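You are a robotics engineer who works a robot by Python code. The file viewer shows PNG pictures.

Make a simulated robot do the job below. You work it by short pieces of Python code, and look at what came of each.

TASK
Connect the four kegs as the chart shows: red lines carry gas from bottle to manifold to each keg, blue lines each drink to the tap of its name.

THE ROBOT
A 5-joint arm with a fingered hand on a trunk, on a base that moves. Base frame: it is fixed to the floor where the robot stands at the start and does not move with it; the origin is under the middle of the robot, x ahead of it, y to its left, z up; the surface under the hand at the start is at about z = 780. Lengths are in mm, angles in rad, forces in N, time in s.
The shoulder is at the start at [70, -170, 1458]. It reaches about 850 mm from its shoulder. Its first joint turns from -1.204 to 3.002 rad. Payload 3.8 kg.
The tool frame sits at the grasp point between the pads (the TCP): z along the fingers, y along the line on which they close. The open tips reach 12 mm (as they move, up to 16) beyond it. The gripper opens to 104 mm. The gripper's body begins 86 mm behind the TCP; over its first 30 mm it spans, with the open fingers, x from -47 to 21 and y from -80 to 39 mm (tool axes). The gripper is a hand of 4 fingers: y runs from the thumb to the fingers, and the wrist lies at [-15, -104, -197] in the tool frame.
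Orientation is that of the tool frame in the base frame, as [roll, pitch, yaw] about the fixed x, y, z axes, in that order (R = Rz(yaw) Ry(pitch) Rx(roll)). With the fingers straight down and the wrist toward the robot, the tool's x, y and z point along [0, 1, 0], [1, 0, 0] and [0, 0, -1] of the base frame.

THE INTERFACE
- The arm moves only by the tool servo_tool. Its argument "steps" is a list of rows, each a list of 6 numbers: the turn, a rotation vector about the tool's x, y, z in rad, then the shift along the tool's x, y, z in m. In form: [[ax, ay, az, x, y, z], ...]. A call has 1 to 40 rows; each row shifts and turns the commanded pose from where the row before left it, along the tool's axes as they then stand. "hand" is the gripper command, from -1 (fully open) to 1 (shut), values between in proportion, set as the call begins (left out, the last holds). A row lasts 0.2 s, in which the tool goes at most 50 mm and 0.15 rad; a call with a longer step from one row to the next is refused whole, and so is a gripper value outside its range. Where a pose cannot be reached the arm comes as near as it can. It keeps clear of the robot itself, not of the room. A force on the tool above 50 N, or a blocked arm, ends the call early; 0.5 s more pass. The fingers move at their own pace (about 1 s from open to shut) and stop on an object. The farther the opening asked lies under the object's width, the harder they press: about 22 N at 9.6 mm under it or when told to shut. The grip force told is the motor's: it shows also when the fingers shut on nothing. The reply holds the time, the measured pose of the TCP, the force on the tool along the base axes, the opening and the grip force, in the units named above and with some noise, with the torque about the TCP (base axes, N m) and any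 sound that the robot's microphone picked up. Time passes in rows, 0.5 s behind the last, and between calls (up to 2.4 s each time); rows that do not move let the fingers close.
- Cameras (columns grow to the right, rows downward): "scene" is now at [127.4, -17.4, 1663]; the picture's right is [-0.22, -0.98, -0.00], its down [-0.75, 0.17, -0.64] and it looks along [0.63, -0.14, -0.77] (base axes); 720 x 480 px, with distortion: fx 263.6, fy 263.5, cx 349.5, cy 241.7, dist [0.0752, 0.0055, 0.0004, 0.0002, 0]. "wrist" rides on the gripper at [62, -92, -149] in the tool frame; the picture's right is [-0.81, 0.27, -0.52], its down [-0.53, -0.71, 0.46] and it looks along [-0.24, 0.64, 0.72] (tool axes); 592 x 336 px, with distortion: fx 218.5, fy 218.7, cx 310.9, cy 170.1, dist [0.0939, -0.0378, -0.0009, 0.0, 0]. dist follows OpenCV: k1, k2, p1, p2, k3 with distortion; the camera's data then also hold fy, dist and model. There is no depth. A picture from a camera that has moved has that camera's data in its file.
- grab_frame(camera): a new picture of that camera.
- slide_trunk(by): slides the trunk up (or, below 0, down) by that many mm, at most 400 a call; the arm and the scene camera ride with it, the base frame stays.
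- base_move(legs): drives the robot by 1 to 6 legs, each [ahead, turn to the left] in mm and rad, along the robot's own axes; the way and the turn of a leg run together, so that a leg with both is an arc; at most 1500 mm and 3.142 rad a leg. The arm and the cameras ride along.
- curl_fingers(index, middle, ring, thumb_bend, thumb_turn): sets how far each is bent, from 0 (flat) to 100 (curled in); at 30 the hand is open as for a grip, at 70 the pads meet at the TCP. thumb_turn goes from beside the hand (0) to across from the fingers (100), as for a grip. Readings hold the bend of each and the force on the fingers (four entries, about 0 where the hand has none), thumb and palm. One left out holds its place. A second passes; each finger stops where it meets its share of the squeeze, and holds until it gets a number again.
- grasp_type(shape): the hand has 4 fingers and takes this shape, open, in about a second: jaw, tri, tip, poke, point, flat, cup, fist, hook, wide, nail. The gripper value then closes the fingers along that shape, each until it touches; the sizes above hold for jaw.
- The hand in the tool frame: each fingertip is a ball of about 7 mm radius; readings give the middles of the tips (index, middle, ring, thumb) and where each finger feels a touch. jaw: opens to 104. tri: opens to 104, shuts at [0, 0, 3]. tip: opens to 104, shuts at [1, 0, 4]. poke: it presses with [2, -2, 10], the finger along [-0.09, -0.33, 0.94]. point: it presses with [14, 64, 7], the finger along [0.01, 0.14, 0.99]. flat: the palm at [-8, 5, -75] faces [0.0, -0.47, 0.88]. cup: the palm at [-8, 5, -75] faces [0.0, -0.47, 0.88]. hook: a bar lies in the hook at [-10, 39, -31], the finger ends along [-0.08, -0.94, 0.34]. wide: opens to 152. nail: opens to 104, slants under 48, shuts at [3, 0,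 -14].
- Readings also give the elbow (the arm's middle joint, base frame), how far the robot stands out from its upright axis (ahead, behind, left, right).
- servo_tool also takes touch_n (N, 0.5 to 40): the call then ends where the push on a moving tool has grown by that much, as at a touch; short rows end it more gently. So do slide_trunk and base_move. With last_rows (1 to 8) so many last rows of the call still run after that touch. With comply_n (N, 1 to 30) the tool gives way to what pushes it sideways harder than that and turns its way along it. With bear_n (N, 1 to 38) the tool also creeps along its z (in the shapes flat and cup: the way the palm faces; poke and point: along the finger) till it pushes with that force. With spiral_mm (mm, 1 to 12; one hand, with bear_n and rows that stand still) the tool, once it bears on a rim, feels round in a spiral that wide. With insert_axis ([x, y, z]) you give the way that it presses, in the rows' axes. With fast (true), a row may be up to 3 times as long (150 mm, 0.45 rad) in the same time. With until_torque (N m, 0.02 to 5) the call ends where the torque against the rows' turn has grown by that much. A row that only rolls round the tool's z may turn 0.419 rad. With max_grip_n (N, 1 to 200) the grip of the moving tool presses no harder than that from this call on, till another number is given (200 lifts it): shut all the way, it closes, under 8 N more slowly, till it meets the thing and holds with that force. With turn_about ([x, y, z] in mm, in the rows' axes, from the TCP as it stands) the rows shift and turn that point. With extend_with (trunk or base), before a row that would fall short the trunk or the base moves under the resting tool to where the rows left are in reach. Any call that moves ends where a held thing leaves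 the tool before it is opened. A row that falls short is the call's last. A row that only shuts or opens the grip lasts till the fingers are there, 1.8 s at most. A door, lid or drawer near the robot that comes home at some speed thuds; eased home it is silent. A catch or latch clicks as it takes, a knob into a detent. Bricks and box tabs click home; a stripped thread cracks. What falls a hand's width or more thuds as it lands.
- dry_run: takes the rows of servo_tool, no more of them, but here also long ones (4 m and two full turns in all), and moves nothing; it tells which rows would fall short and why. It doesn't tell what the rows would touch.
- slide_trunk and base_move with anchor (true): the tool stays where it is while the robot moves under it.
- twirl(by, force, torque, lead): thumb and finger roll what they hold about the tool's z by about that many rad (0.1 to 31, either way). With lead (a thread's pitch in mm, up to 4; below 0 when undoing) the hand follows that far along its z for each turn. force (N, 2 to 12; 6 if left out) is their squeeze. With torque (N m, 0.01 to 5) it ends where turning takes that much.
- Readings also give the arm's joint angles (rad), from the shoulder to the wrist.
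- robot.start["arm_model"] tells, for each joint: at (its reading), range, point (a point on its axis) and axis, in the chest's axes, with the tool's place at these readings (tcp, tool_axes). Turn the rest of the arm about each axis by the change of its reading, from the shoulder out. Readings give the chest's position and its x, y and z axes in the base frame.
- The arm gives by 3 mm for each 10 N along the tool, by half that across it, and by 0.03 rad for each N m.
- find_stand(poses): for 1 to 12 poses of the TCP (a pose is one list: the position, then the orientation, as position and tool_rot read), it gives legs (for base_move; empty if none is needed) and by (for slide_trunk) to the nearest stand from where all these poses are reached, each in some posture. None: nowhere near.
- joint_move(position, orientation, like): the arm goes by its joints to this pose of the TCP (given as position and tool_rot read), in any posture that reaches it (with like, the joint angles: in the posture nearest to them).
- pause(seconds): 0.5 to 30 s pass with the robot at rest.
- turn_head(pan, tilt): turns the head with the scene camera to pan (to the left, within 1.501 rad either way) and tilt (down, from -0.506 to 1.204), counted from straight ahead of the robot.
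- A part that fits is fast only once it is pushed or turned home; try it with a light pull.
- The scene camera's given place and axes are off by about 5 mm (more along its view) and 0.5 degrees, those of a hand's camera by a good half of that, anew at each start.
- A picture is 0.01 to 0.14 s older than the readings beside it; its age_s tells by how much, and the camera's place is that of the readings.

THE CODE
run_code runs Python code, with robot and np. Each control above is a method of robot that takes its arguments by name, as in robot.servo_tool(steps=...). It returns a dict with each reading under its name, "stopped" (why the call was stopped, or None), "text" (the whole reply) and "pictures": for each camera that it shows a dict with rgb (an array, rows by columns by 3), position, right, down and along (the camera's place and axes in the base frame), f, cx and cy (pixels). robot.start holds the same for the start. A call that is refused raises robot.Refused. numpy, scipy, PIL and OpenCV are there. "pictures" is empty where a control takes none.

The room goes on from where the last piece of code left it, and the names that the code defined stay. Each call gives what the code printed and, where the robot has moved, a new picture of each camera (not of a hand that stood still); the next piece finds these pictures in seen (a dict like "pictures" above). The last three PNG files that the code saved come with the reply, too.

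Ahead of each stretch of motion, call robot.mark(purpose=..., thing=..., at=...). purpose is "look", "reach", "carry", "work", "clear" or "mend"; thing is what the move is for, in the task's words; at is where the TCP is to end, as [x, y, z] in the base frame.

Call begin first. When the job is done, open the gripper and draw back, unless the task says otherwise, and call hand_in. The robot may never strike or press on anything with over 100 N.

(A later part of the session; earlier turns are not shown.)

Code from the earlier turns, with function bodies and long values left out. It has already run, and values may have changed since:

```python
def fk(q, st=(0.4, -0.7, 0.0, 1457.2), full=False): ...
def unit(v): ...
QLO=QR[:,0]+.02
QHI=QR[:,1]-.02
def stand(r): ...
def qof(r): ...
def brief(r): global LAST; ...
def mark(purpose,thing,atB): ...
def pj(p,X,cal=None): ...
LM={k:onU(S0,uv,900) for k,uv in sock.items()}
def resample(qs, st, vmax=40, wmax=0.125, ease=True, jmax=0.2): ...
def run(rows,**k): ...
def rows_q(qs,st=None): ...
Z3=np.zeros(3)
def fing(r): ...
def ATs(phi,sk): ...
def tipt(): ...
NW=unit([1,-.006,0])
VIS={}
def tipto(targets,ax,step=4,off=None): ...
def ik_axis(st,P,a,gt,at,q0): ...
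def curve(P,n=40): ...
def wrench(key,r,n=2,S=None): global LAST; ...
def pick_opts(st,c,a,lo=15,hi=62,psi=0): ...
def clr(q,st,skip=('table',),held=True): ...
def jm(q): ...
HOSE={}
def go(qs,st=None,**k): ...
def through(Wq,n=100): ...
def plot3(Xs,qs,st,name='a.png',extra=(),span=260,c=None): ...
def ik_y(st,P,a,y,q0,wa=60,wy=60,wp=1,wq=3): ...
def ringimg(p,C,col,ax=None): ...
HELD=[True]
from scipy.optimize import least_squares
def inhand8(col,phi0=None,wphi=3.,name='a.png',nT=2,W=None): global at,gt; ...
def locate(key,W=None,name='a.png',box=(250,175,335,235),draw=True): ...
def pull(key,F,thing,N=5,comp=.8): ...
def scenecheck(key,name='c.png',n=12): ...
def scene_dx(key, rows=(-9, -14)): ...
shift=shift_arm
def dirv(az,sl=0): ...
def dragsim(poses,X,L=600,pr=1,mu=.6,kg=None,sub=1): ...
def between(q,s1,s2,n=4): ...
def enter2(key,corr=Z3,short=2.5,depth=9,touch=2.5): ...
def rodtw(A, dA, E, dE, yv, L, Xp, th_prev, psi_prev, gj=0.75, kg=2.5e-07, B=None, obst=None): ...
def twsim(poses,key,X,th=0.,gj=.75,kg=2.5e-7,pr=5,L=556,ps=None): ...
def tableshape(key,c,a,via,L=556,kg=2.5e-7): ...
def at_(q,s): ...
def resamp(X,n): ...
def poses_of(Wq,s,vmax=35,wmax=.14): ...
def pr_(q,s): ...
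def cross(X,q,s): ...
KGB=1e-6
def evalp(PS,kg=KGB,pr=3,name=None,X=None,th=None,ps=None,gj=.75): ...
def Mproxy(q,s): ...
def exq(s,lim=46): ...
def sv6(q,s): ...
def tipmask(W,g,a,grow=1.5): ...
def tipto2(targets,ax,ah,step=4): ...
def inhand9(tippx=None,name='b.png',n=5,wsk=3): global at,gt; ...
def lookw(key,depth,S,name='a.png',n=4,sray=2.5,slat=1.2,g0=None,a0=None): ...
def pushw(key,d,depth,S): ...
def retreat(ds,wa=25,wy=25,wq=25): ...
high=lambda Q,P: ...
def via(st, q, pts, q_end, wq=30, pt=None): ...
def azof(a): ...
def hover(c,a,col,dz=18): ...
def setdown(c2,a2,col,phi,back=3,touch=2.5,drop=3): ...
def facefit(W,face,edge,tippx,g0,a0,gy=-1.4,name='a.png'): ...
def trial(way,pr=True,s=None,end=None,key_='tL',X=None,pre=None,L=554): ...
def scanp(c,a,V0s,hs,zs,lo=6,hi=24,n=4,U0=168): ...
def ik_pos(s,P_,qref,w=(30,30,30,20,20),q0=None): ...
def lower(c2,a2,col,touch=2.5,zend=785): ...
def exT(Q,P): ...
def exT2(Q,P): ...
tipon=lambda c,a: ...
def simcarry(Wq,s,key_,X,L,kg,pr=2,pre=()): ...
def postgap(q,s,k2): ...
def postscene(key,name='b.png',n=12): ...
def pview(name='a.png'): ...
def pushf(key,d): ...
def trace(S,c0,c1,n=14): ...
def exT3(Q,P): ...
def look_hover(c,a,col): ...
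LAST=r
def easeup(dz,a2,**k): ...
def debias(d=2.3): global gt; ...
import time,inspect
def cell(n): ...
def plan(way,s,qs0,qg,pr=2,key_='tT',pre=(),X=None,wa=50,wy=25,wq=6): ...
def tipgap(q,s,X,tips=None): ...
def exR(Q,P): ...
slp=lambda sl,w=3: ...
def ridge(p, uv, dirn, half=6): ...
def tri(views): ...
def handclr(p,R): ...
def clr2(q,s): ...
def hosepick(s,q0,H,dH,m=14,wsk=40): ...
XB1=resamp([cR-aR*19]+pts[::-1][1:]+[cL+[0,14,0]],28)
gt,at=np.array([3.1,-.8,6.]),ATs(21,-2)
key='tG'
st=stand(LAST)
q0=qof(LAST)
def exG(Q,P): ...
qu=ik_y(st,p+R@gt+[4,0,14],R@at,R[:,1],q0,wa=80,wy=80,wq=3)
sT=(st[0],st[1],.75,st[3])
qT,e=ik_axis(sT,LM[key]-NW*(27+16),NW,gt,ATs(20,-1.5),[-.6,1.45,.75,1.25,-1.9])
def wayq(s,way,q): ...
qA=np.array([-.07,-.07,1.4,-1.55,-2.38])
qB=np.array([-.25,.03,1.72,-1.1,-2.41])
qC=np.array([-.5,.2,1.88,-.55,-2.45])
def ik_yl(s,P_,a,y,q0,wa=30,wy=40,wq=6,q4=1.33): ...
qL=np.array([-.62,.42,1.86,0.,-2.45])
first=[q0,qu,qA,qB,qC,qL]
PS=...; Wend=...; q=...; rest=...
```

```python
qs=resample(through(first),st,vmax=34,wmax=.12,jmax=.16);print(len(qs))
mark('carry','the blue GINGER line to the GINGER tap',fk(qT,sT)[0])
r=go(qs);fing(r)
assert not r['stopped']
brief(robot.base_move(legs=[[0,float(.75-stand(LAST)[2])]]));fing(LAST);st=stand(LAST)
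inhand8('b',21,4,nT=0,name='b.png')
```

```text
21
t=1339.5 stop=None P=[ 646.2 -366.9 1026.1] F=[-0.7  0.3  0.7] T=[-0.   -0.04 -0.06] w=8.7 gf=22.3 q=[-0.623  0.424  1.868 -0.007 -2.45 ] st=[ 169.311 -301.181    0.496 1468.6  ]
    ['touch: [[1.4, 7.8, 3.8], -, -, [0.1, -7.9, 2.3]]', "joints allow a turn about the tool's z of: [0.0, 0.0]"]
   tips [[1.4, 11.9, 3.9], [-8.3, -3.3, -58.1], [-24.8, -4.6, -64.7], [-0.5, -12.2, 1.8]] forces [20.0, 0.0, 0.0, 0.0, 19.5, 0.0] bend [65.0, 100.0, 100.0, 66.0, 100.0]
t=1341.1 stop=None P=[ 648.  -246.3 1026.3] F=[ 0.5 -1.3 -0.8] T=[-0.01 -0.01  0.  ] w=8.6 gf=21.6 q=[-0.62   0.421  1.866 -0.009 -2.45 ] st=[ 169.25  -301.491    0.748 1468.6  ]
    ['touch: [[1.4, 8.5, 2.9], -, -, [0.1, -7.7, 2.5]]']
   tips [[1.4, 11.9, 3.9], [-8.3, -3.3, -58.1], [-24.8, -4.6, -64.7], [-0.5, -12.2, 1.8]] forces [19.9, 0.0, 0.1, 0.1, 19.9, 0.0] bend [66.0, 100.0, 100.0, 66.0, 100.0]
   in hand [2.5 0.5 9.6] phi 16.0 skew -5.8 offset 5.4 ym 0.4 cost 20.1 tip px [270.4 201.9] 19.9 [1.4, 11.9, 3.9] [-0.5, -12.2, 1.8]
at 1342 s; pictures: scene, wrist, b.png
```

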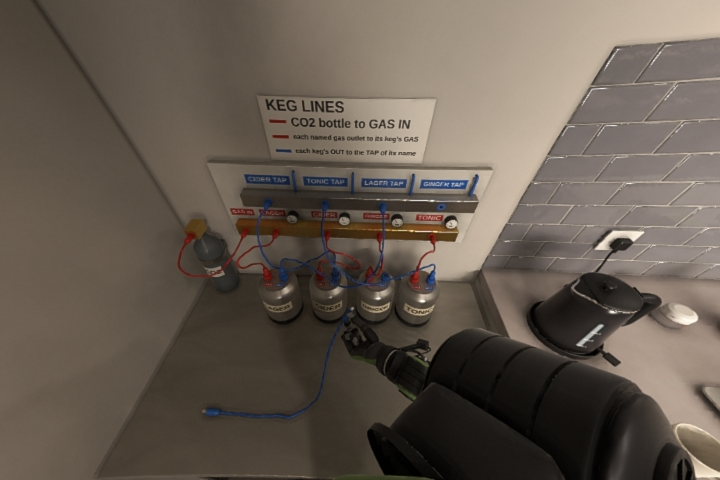

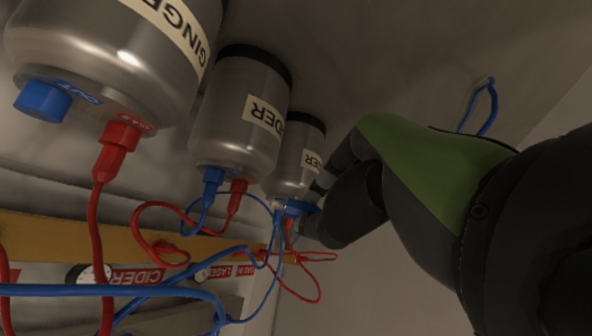

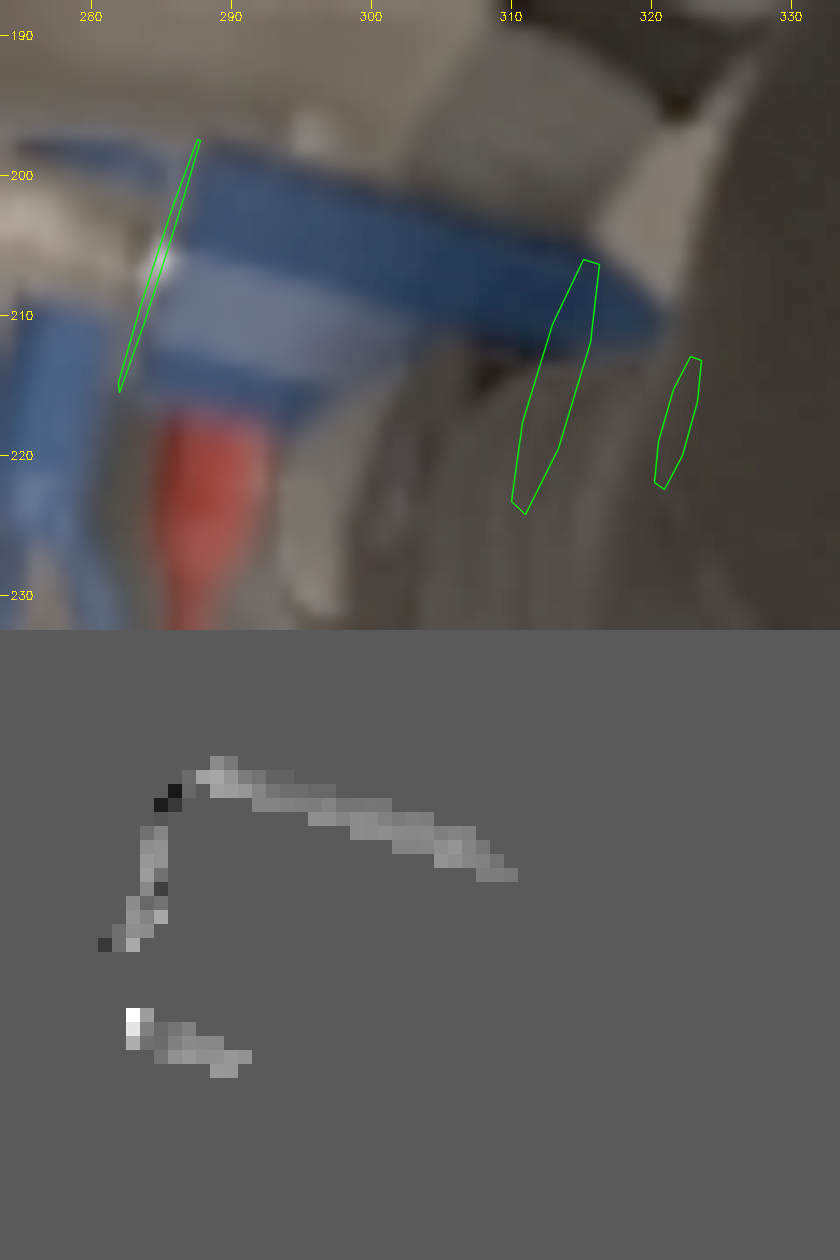

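```python
gt,at=np.array([3.2,-.4,6.5]),ATs(20,-3);sT=tuple(st)
qT,e=ik_axis(st,LM[key]-NW*(27+16),NW,gt,at,qT)
qs=resample(through([qof(LAST)]+Wend+[qT]),st,vmax=36,wmax=.12,jmax=.15);um=max((fk(q,st)[0]+fk(q,st)[1]@tipt())[0] for q in qs);mc=min(clr(q,st)[:2] for q in qs);print(len(qs),um,mc,qT.round(2))
assert um<906 and mc[0]>10
r=go(qs);fing(r)
inhand8('b',20,4,nT=0,name='b.png');debias();locate(key,box=(235,170,335,235))
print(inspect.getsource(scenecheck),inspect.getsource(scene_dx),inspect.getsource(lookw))
```

```text
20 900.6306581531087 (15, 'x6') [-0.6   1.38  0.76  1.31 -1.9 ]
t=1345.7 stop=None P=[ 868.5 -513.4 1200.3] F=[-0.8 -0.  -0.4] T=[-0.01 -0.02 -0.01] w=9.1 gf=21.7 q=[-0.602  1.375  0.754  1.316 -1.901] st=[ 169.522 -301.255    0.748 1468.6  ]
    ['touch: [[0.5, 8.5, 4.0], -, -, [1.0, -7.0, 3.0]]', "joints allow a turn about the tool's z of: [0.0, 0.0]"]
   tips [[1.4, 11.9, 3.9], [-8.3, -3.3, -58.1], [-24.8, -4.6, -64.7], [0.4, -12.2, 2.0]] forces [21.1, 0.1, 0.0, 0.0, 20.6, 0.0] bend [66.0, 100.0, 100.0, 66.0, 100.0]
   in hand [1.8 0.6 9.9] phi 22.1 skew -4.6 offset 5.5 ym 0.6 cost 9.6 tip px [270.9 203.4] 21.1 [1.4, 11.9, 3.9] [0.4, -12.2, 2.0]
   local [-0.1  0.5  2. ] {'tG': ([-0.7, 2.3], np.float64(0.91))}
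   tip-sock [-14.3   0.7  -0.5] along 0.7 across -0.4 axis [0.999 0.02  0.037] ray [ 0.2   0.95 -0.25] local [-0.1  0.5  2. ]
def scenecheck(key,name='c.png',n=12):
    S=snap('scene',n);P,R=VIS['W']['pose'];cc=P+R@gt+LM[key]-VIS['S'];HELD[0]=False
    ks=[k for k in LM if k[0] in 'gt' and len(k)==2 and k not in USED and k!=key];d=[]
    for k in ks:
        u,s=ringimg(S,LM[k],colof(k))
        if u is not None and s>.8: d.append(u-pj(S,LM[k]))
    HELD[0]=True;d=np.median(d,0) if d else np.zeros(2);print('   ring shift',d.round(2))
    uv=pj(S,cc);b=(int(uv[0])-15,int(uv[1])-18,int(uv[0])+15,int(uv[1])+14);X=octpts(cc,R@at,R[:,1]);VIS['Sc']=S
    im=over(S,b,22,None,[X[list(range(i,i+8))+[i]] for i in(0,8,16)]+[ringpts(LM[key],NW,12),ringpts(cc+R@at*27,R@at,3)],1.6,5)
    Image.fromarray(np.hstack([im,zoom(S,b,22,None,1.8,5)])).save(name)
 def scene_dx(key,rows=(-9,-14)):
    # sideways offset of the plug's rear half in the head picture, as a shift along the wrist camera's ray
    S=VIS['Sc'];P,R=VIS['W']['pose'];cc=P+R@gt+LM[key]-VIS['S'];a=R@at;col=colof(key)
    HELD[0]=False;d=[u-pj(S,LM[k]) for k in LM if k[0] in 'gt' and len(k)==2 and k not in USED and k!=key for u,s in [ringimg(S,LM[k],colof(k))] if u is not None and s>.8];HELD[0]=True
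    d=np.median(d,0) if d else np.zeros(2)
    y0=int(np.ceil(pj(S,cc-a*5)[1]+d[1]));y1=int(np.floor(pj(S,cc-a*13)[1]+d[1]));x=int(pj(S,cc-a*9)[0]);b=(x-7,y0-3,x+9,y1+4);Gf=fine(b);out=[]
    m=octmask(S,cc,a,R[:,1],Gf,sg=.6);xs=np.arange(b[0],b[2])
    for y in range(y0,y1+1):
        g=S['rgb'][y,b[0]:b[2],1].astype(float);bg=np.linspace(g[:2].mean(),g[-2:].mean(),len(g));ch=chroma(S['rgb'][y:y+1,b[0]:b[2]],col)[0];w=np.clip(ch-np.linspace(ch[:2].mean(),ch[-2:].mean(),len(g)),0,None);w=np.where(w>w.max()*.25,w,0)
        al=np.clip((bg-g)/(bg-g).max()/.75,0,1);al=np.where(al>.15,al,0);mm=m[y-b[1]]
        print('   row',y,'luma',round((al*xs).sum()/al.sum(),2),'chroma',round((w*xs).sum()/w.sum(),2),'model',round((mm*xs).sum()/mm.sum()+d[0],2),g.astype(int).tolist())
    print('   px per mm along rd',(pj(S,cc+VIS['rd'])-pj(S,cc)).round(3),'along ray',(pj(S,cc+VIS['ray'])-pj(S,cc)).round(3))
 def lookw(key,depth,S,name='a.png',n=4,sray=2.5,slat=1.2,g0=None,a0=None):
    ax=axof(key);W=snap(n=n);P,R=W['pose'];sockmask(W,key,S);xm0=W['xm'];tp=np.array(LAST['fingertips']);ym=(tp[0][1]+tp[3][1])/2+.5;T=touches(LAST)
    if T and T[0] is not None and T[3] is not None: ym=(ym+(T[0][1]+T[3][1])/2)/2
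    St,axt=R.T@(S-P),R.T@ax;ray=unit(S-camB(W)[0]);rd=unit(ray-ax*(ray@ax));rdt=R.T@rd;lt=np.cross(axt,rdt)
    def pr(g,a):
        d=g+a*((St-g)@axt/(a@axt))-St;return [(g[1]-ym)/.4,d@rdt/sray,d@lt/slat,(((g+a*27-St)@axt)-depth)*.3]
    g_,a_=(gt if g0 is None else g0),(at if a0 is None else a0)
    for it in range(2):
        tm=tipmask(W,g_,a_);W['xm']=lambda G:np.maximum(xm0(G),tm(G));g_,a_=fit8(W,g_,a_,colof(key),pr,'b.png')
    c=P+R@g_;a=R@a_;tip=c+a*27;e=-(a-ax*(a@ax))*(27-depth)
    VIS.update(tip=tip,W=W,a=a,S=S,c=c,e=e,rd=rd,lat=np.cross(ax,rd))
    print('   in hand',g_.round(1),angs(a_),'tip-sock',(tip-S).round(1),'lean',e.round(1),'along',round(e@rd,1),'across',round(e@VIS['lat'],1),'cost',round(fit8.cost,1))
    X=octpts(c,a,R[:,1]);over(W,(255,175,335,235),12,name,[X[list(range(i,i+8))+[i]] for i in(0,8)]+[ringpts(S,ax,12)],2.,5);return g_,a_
at 1346 s; pictures: scene, wrist, b.png, a.png
```

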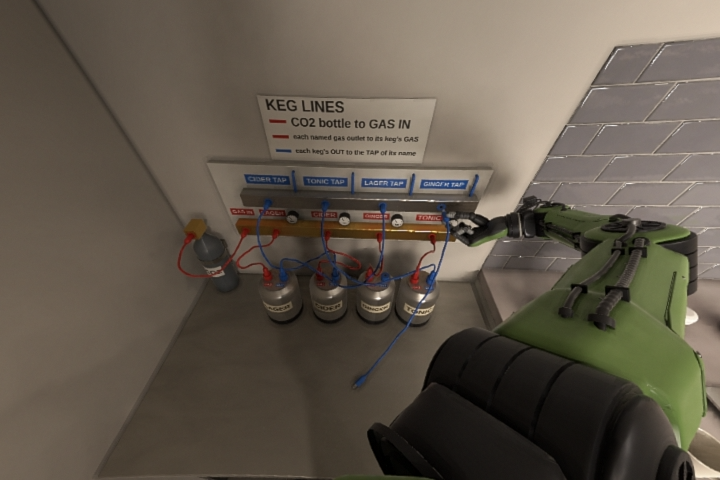

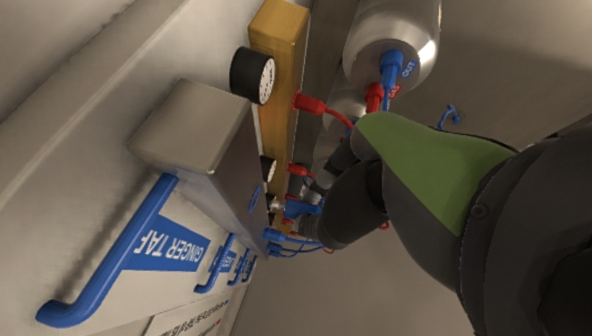

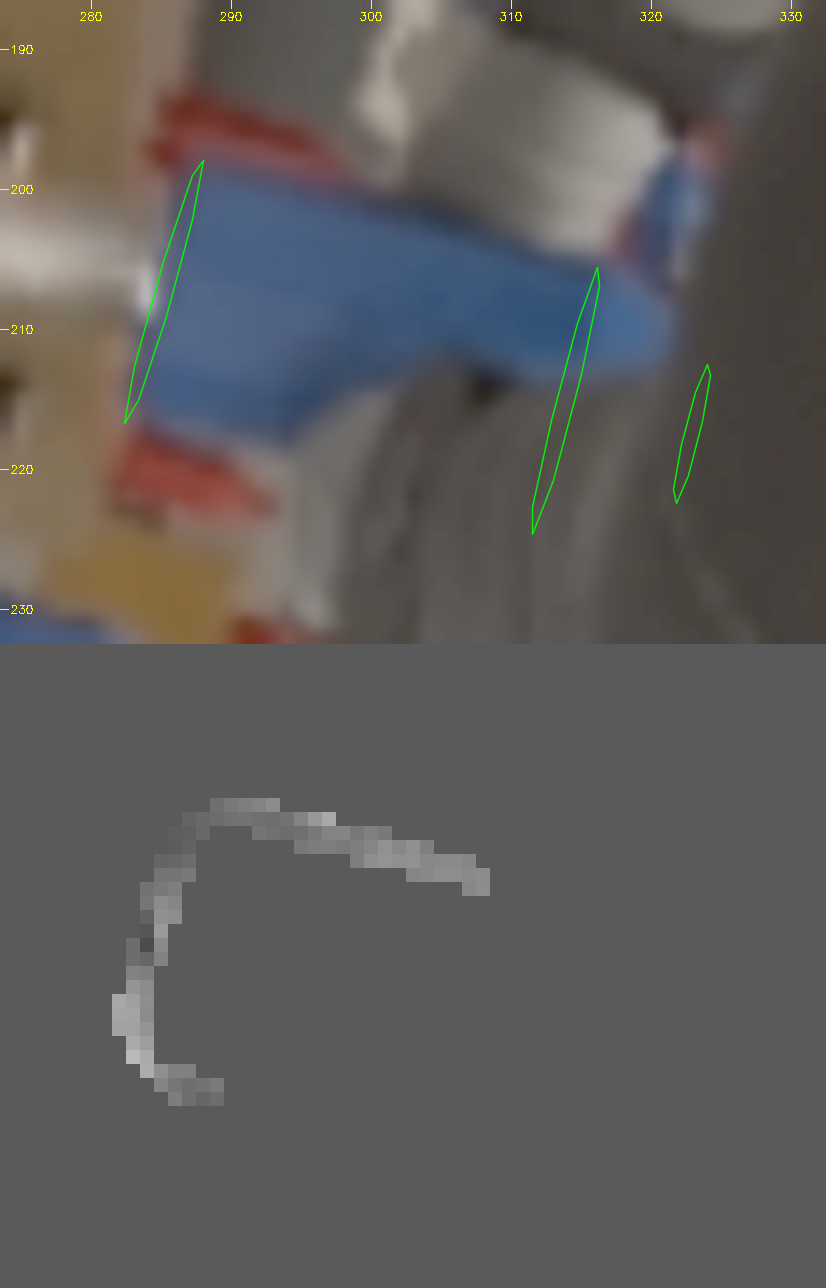

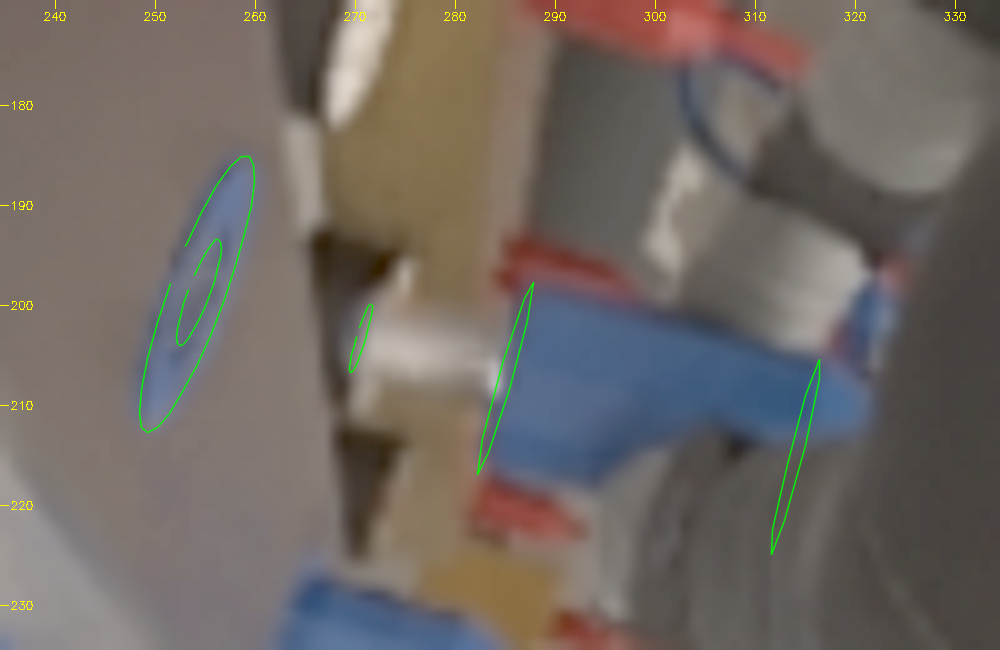

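```python
scenecheck(key);scene_dx(key)
S=VIS['Sc'];HELD[0]=False;print(ringimg(S,LM[key],'b'),pj(S,LM[key]));HELD[0]=True
```

```text
ring shift [0. 0.]
   row 218 luma 441.62 chroma 445.99 model 444.27 [71, 42, 48, 42, 33, 35, 34, 44, 58, 63, 66, 63, 44, 25, 25, 25]
   row 219 luma 443.23 chroma 446.11 model 444.5 [106, 97, 92, 54, 37, 39, 39, 43, 54, 63, 69, 70, 46, 23, 28, 37]
   px per mm along rd [-0.378  0.061] along ray [-0.385  0.017]
(array([441.103, 206.551]), np.float64(0.8311893510807028)) [440.943 206.754]
at 1350 s; pictures: c.png
```

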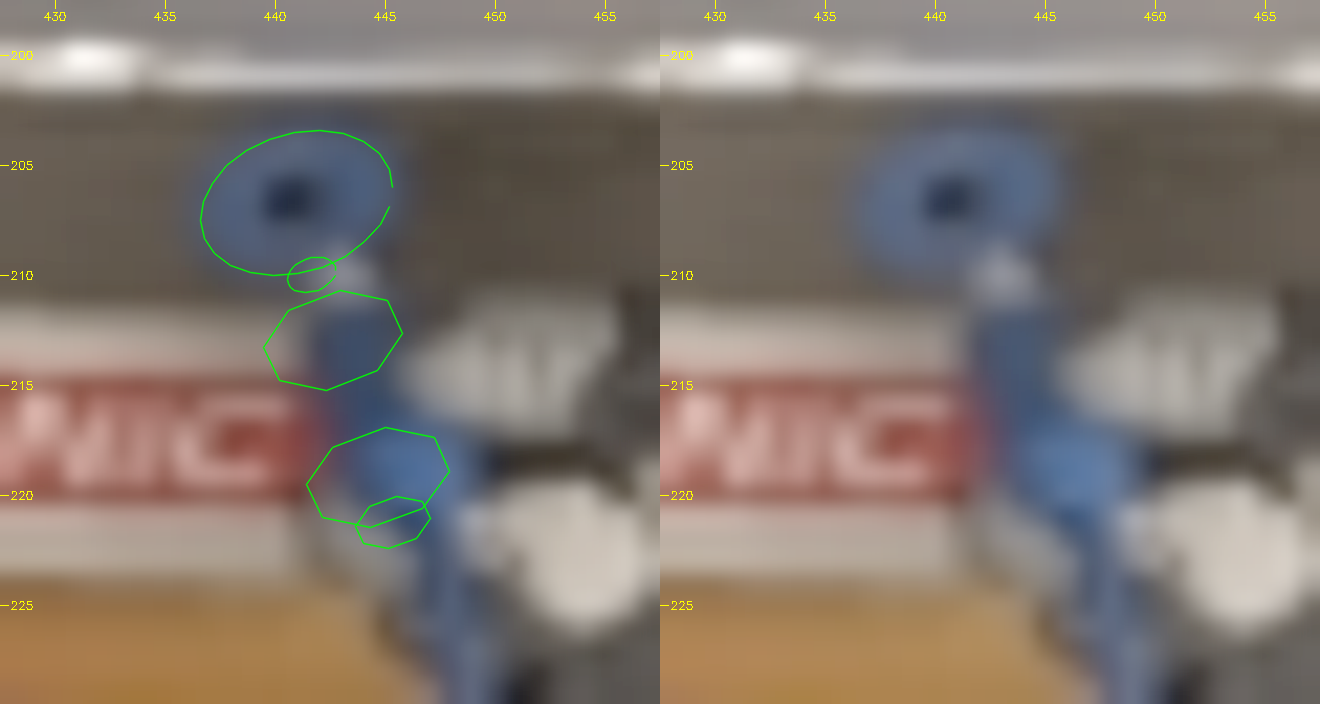

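```python
debias(3.4);locate(key,draw=False)
ax=NW;qs=tipto([LM[key]-ax*3.8],ax,5);mark('work','the blue GINGER plug into the GINGER tap',fk(qs[-1],stand(LAST))[0]+ax*15)
r=run(rows_q(qs));inhand8('b',22,3,name=None,nT=0);debias(5.0);locate(key);scenecheck(key,n=7);scene_dx(key)
```

```text
local [-0.1  0.5  2. ] {'tG': ([-0.7, 2.3], np.float64(0.91))}
   tip-sock [-14.3  -2.6   0.4] along -2.7 across -0.3 axis [0.999 0.02  0.037] ray [ 0.2   0.95 -0.25] local [-0.1  0.5  2. ]
t=1351.4 stop=None P=[ 878.9 -508.6 1201.4] F=[ 1.1  0.7 -0.5] T=[ 0.    0.   -0.01] w=8.4 gf=21.9 q=[-0.618  1.407  0.775  1.274 -1.847] st=[ 169.596 -301.044    0.748 1468.6  ]
    ['touch: [[1.1, 6.5, 3.6], -, -, [1.3, -8.5, 3.6]]', "joints allow a turn about the tool's z of: [0.0, 0.0]"]
   in hand [ 2.3 -0.5  8.7] phi 24.5 skew -3.7 offset 4.1 ym -0.6 cost 15.6 tip px [270.6 203.9] 20.1 [0.5, 11.3, 3.7] [-0.1, -12.9, 3.1]
   local [0.9 0.3 1.4] {'tG': ([-1.5, 1.3], np.float64(0.79))}
   tip-sock [-4.5  1.5  1.2] along 1.1 across 1.6 axis [ 0.999  0.042 -0.004] ray [ 0.16  0.94 -0.29] local [0.9 0.3 1.4]
   ring shift [0. 0.]
   row 215 luma 443.5 chroma 443.36 model 443.84 [53, 57, 63, 67, 36, 36, 50, 57, 60, 59, 57, 42, 42, 48, 51, 38]
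   row 216 luma 442.86 chroma 443.51 model 444.07 [58, 86, 99, 95, 45, 41, 51, 59, 65, 66, 60, 35, 21, 23, 22, 24]
   px per mm along rd [-0.375  0.073] along ray [-0.381  0.037]
at 1355 s; pictures: scene, wrist, a.png, c.png
```

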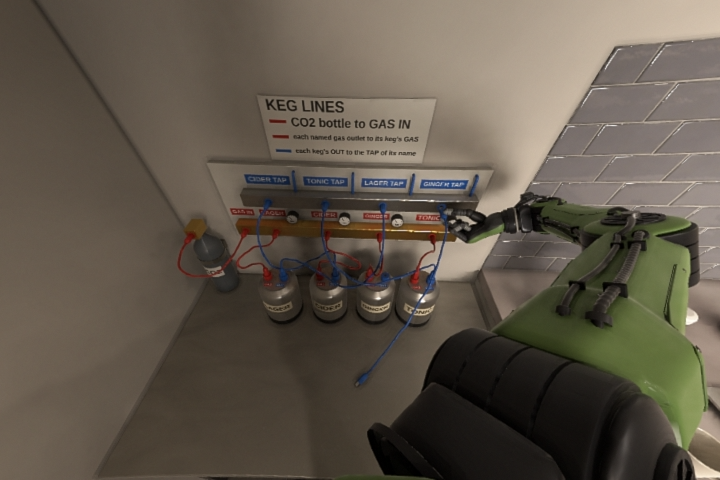

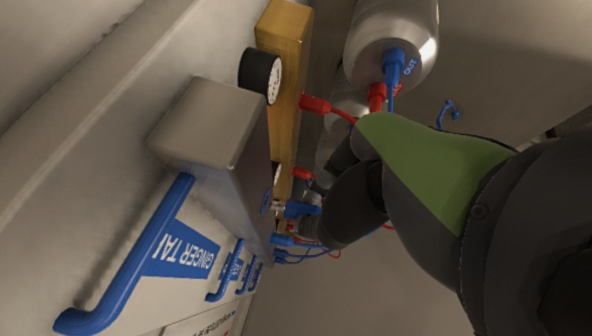

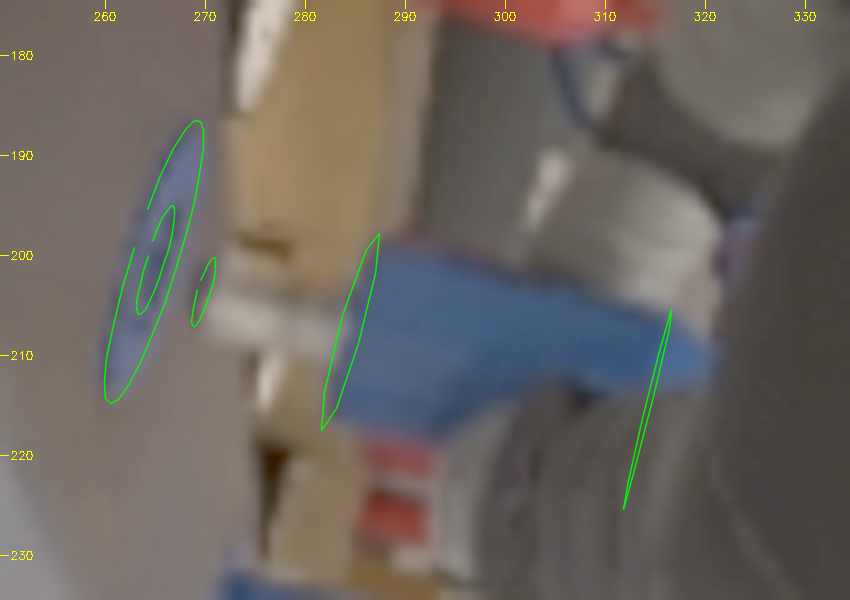

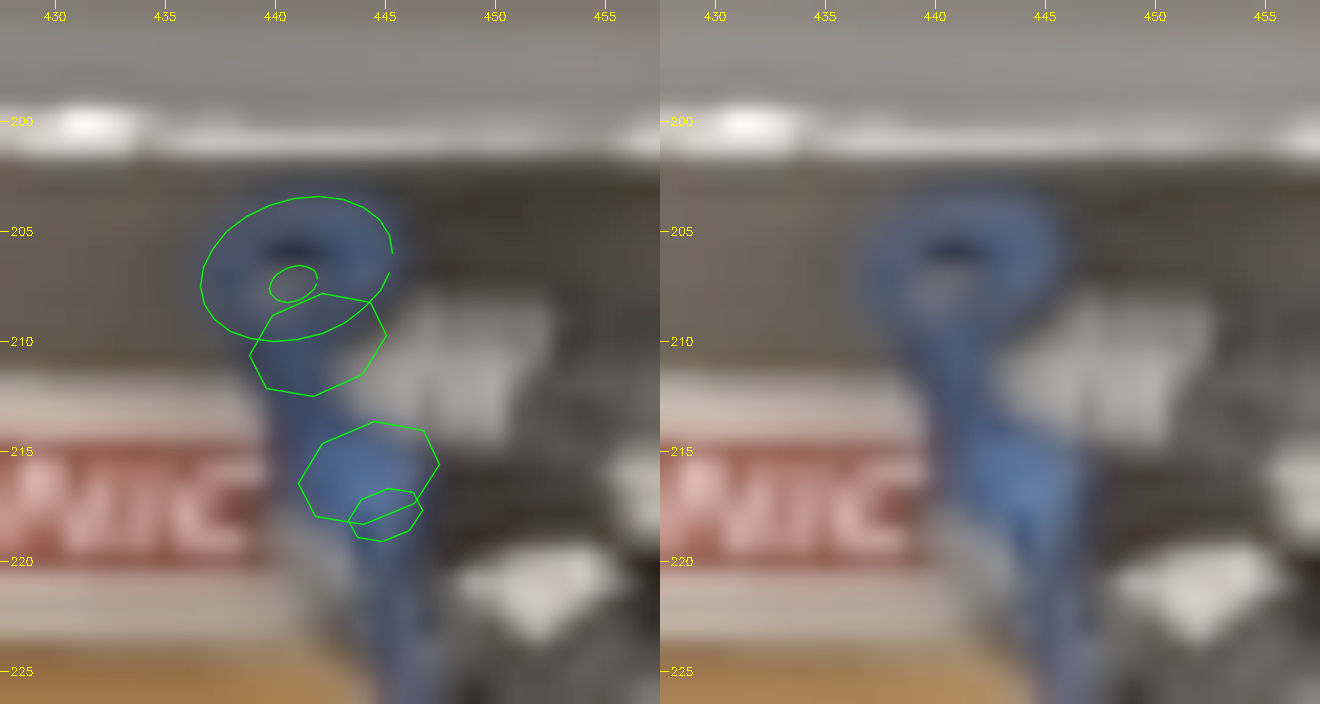

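```python
debias(-1.5);at=ATs(24,-5.3);locate(key,draw=False)
r=enter2(key,corr=Z3,short=2.5)
S_=VIS['S'].copy()
F,M,h=wrench(key,r,1,S=S_);print(F.round(1),M.round());pview()
```

```text
local [0.9 0.3 1.4] {'tG': ([-1.5, 1.3], np.float64(0.79))}
   tip-sock [-4.5  2.6  1.4] along 2.0 across 2.1 axis [0.999 0.027 0.021] ray [ 0.16  0.94 -0.29] local [0.9 0.3 1.4]
t=1360.2 stop=stopped in row 9: the force on the tool changed by as much as was asked; the commanded pose now lies on the row's line, as far along as the tool got P=[ 887.7 -509.7 1201.1] F=[-2.6 -0.1  1.8] T=[-0.01 -0.04  0.02] w=9.1 gf=22.0 q=[-0.627  1.422  0.784  1.234 -1.808] st=[ 168.741 -301.455    0.748 1468.6  ]
    ['touch: [[1.7, 8.5, 3.8], -, -, [1.1, -7.9, 2.8]]', "joints allow a turn about the tool's z of: [0.0, 0.0]", "stopped in row 9: the force on the tool changed by as much as was asked; the commanded pose now lies on the row's line, as far along as the tool got"]
   depth 4.5
[-2.8  0.   0.2] [ -8. -42. -13.]
at 1361 s; pictures: scene, wrist, a.png
```

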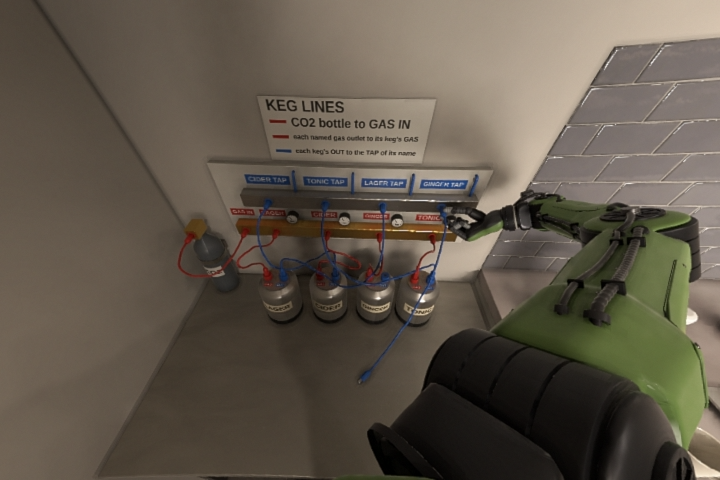

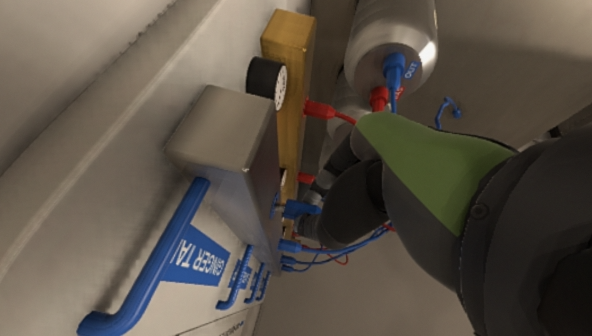

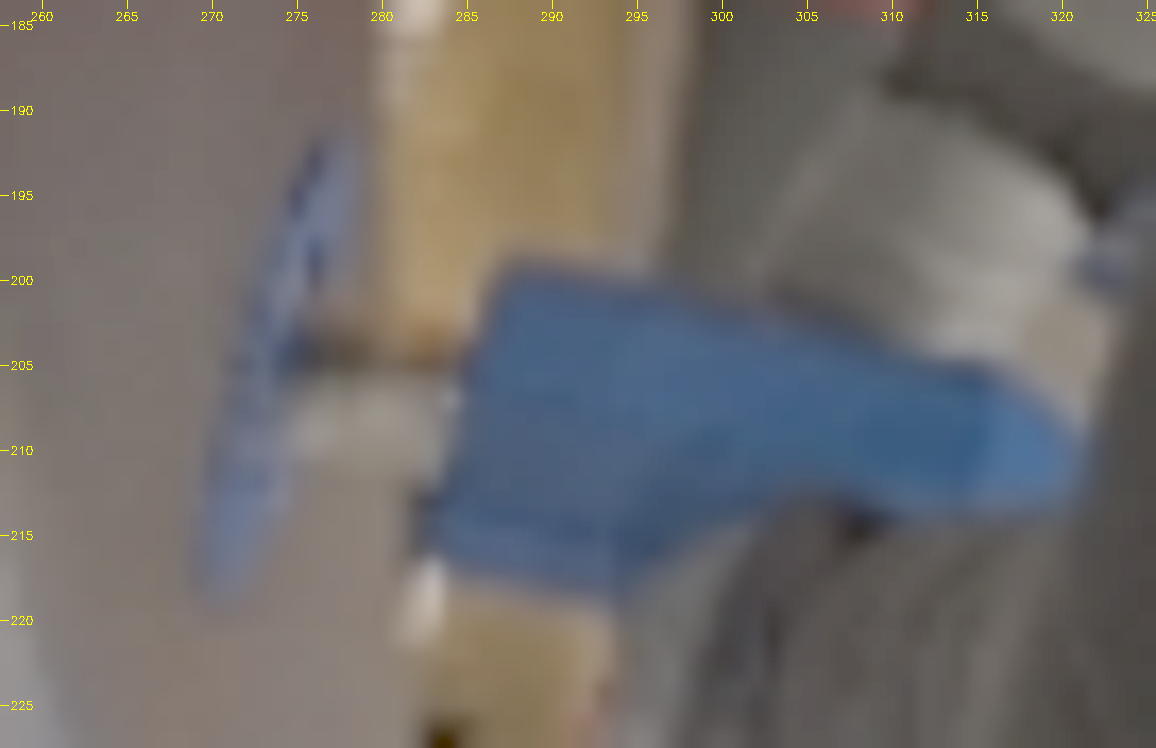

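```python
F,M,sn=pushw(key,[4.6,-.2,.5],5.5,S_)
```

```text
cmd [ 4.6 -0.2  0.5] F [-3.1 -0.4  0.1] M [-14. -46.   7.] [] [0.5, 11.3, 3.7] [-0.1, -12.9, 3.1] [21.6, 0.1, 0.0, 0.0, 22.1, 0.1] None
   in hand [1.7 0.  9.1] phi 16.1 skew -9.0 tip-sock [5.5 0.1 0.1] lean [ 0.   3.  -0.9] along 3.2 across 0.2 cost 6.0
at 1363 s; pictures: scene, wrist, b.png, a.png
```

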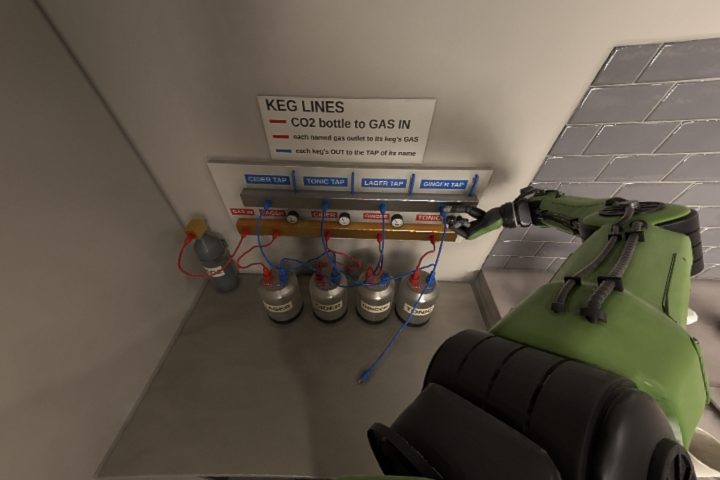

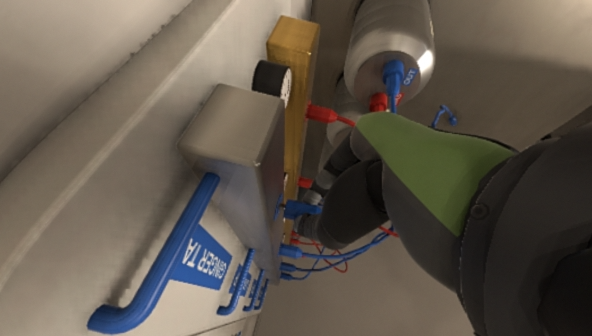

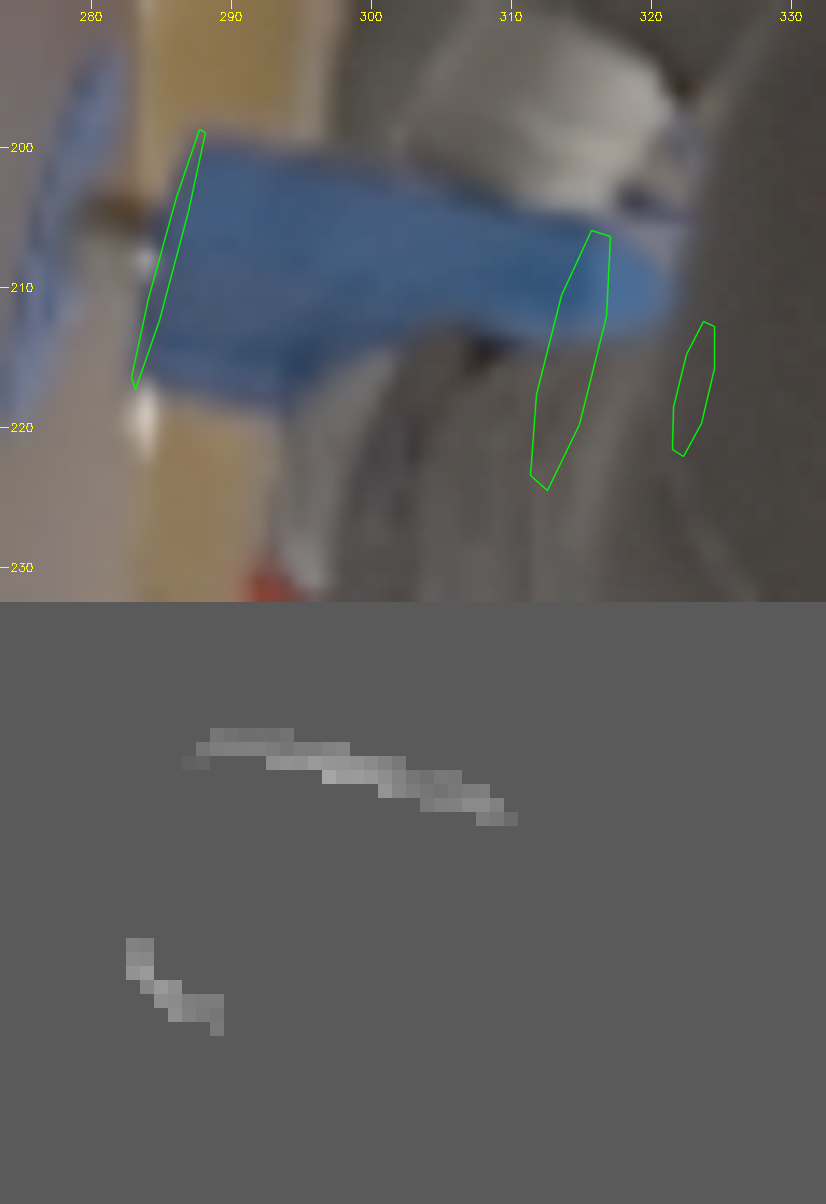

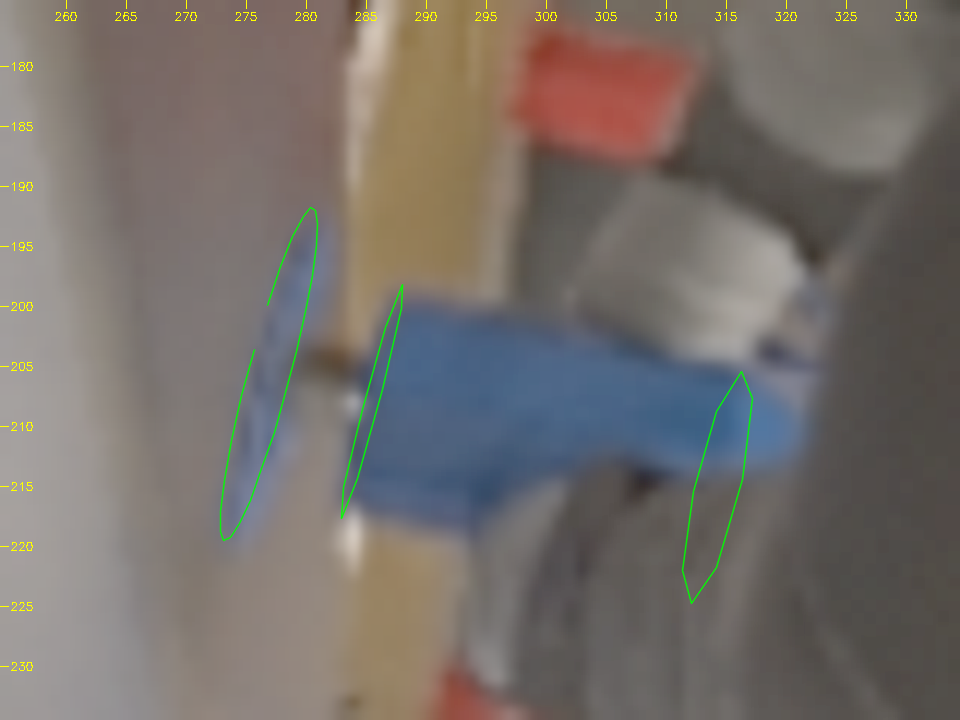

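```python
F,M,sn=pushw(key,[6.3,-.5,.9],8,S_)
```

```text
cmd [ 6.3 -0.5  0.9] F [-10.4  -0.7  -1.4] M [ 6.  6. 27.] [] [0.9, 12.3, 3.4] [-0.9, -12.4, 2.2] [22.2, 0.0, 0.1, 0.0, 20.8, 0.0] None
   in hand [0.5 0.1 8.2] phi 24.0 skew -5.8 tip-sock [ 7.8  1.8 -2.4] lean [-0.  -0.1 -0.1] along -0.0 across -0.1 cost 6.2
at 1364 s; pictures: scene, wrist, b.png, a.png
```

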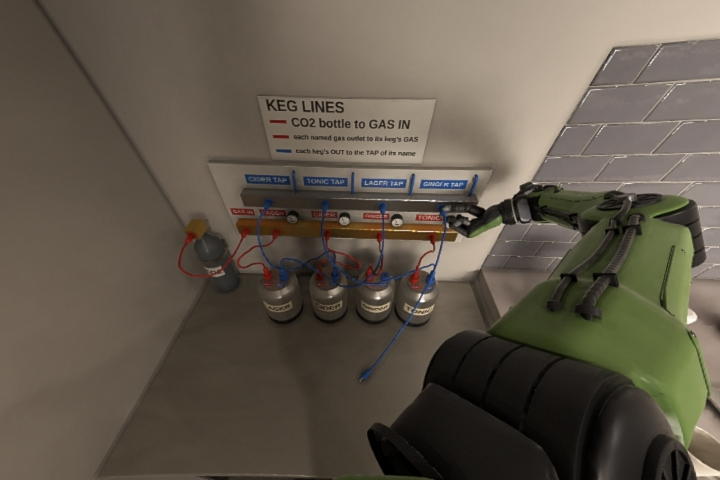

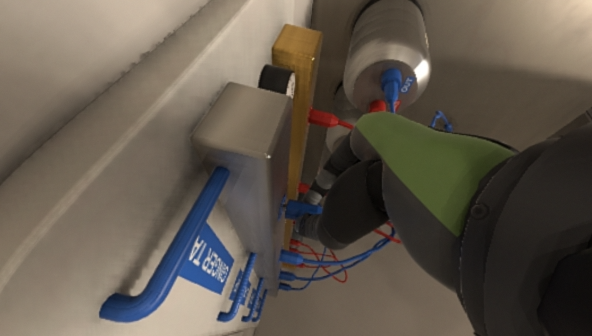

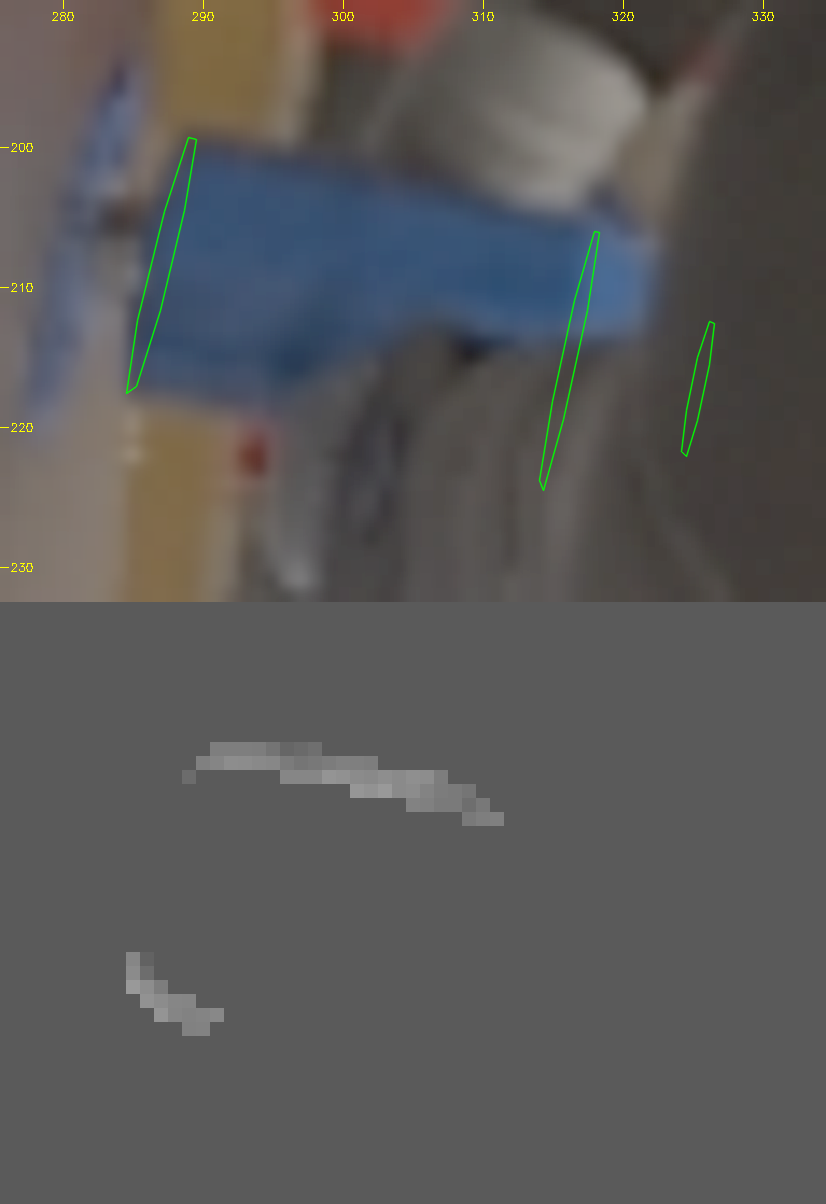

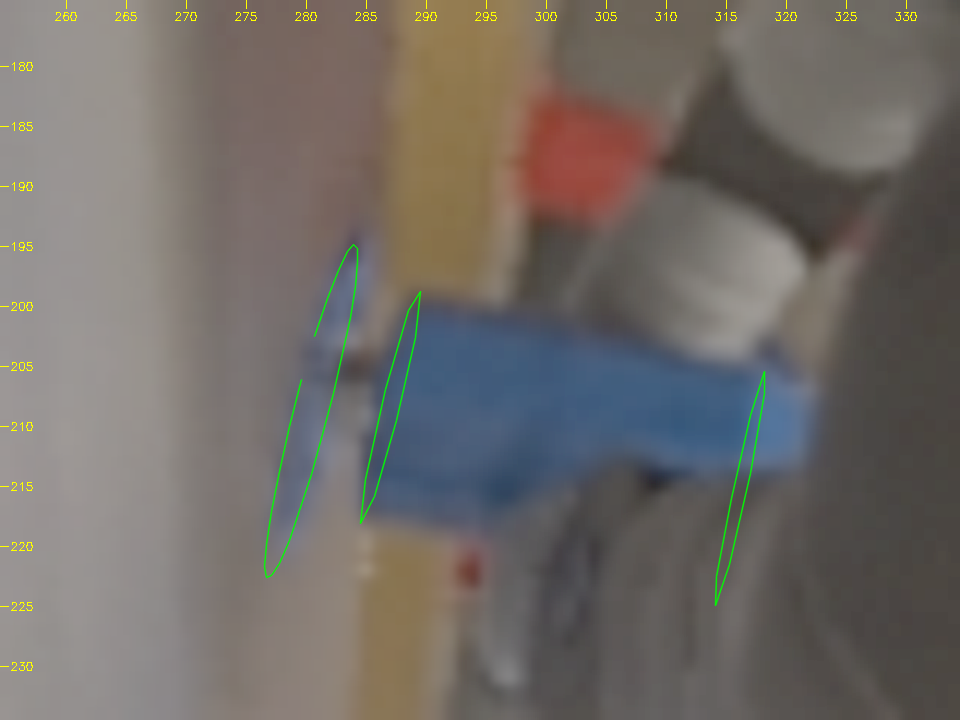

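```python
r=shift(np.array([5.,-.5,0.]),3);F,M,h=wrench(key,r,1,S=S_);print(F.round(1),M.round(),h,LAST['finger forces']);pview()
```

```text
[-10.4   0.2  -1.6] [ 10. -16.  -8.] ['heard: snap'] [22.3, 0.0, 0.1, 0.0, 21.2, 0.0]
at 1366 s; pictures: scene, wrist, a.png
```

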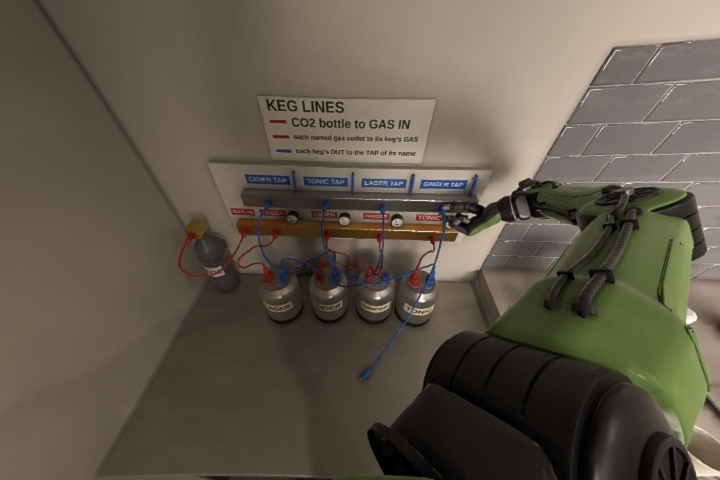

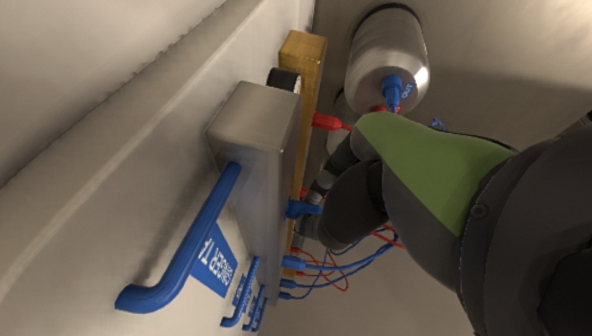

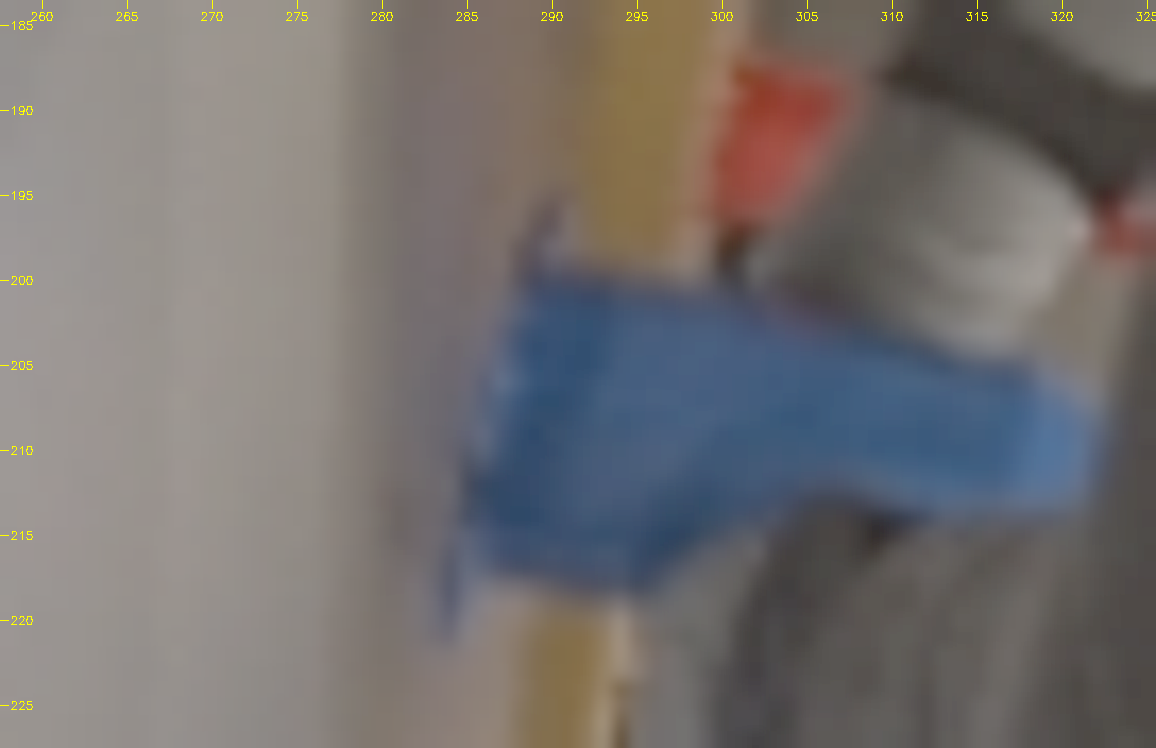

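```python
ok=pull(key,F,'the blue plug in the GINGER tap',N=4.5,comp=.66);print(ok,qof(LAST))
```

```text
pull [ 4.2 -0.   1.8] moved [-2.7  1.3 -1.1] [] 20.3
True [-0.66   1.461  0.794  1.192 -1.806]
at 1368 s; pictures: scene, wrist, a.png
```

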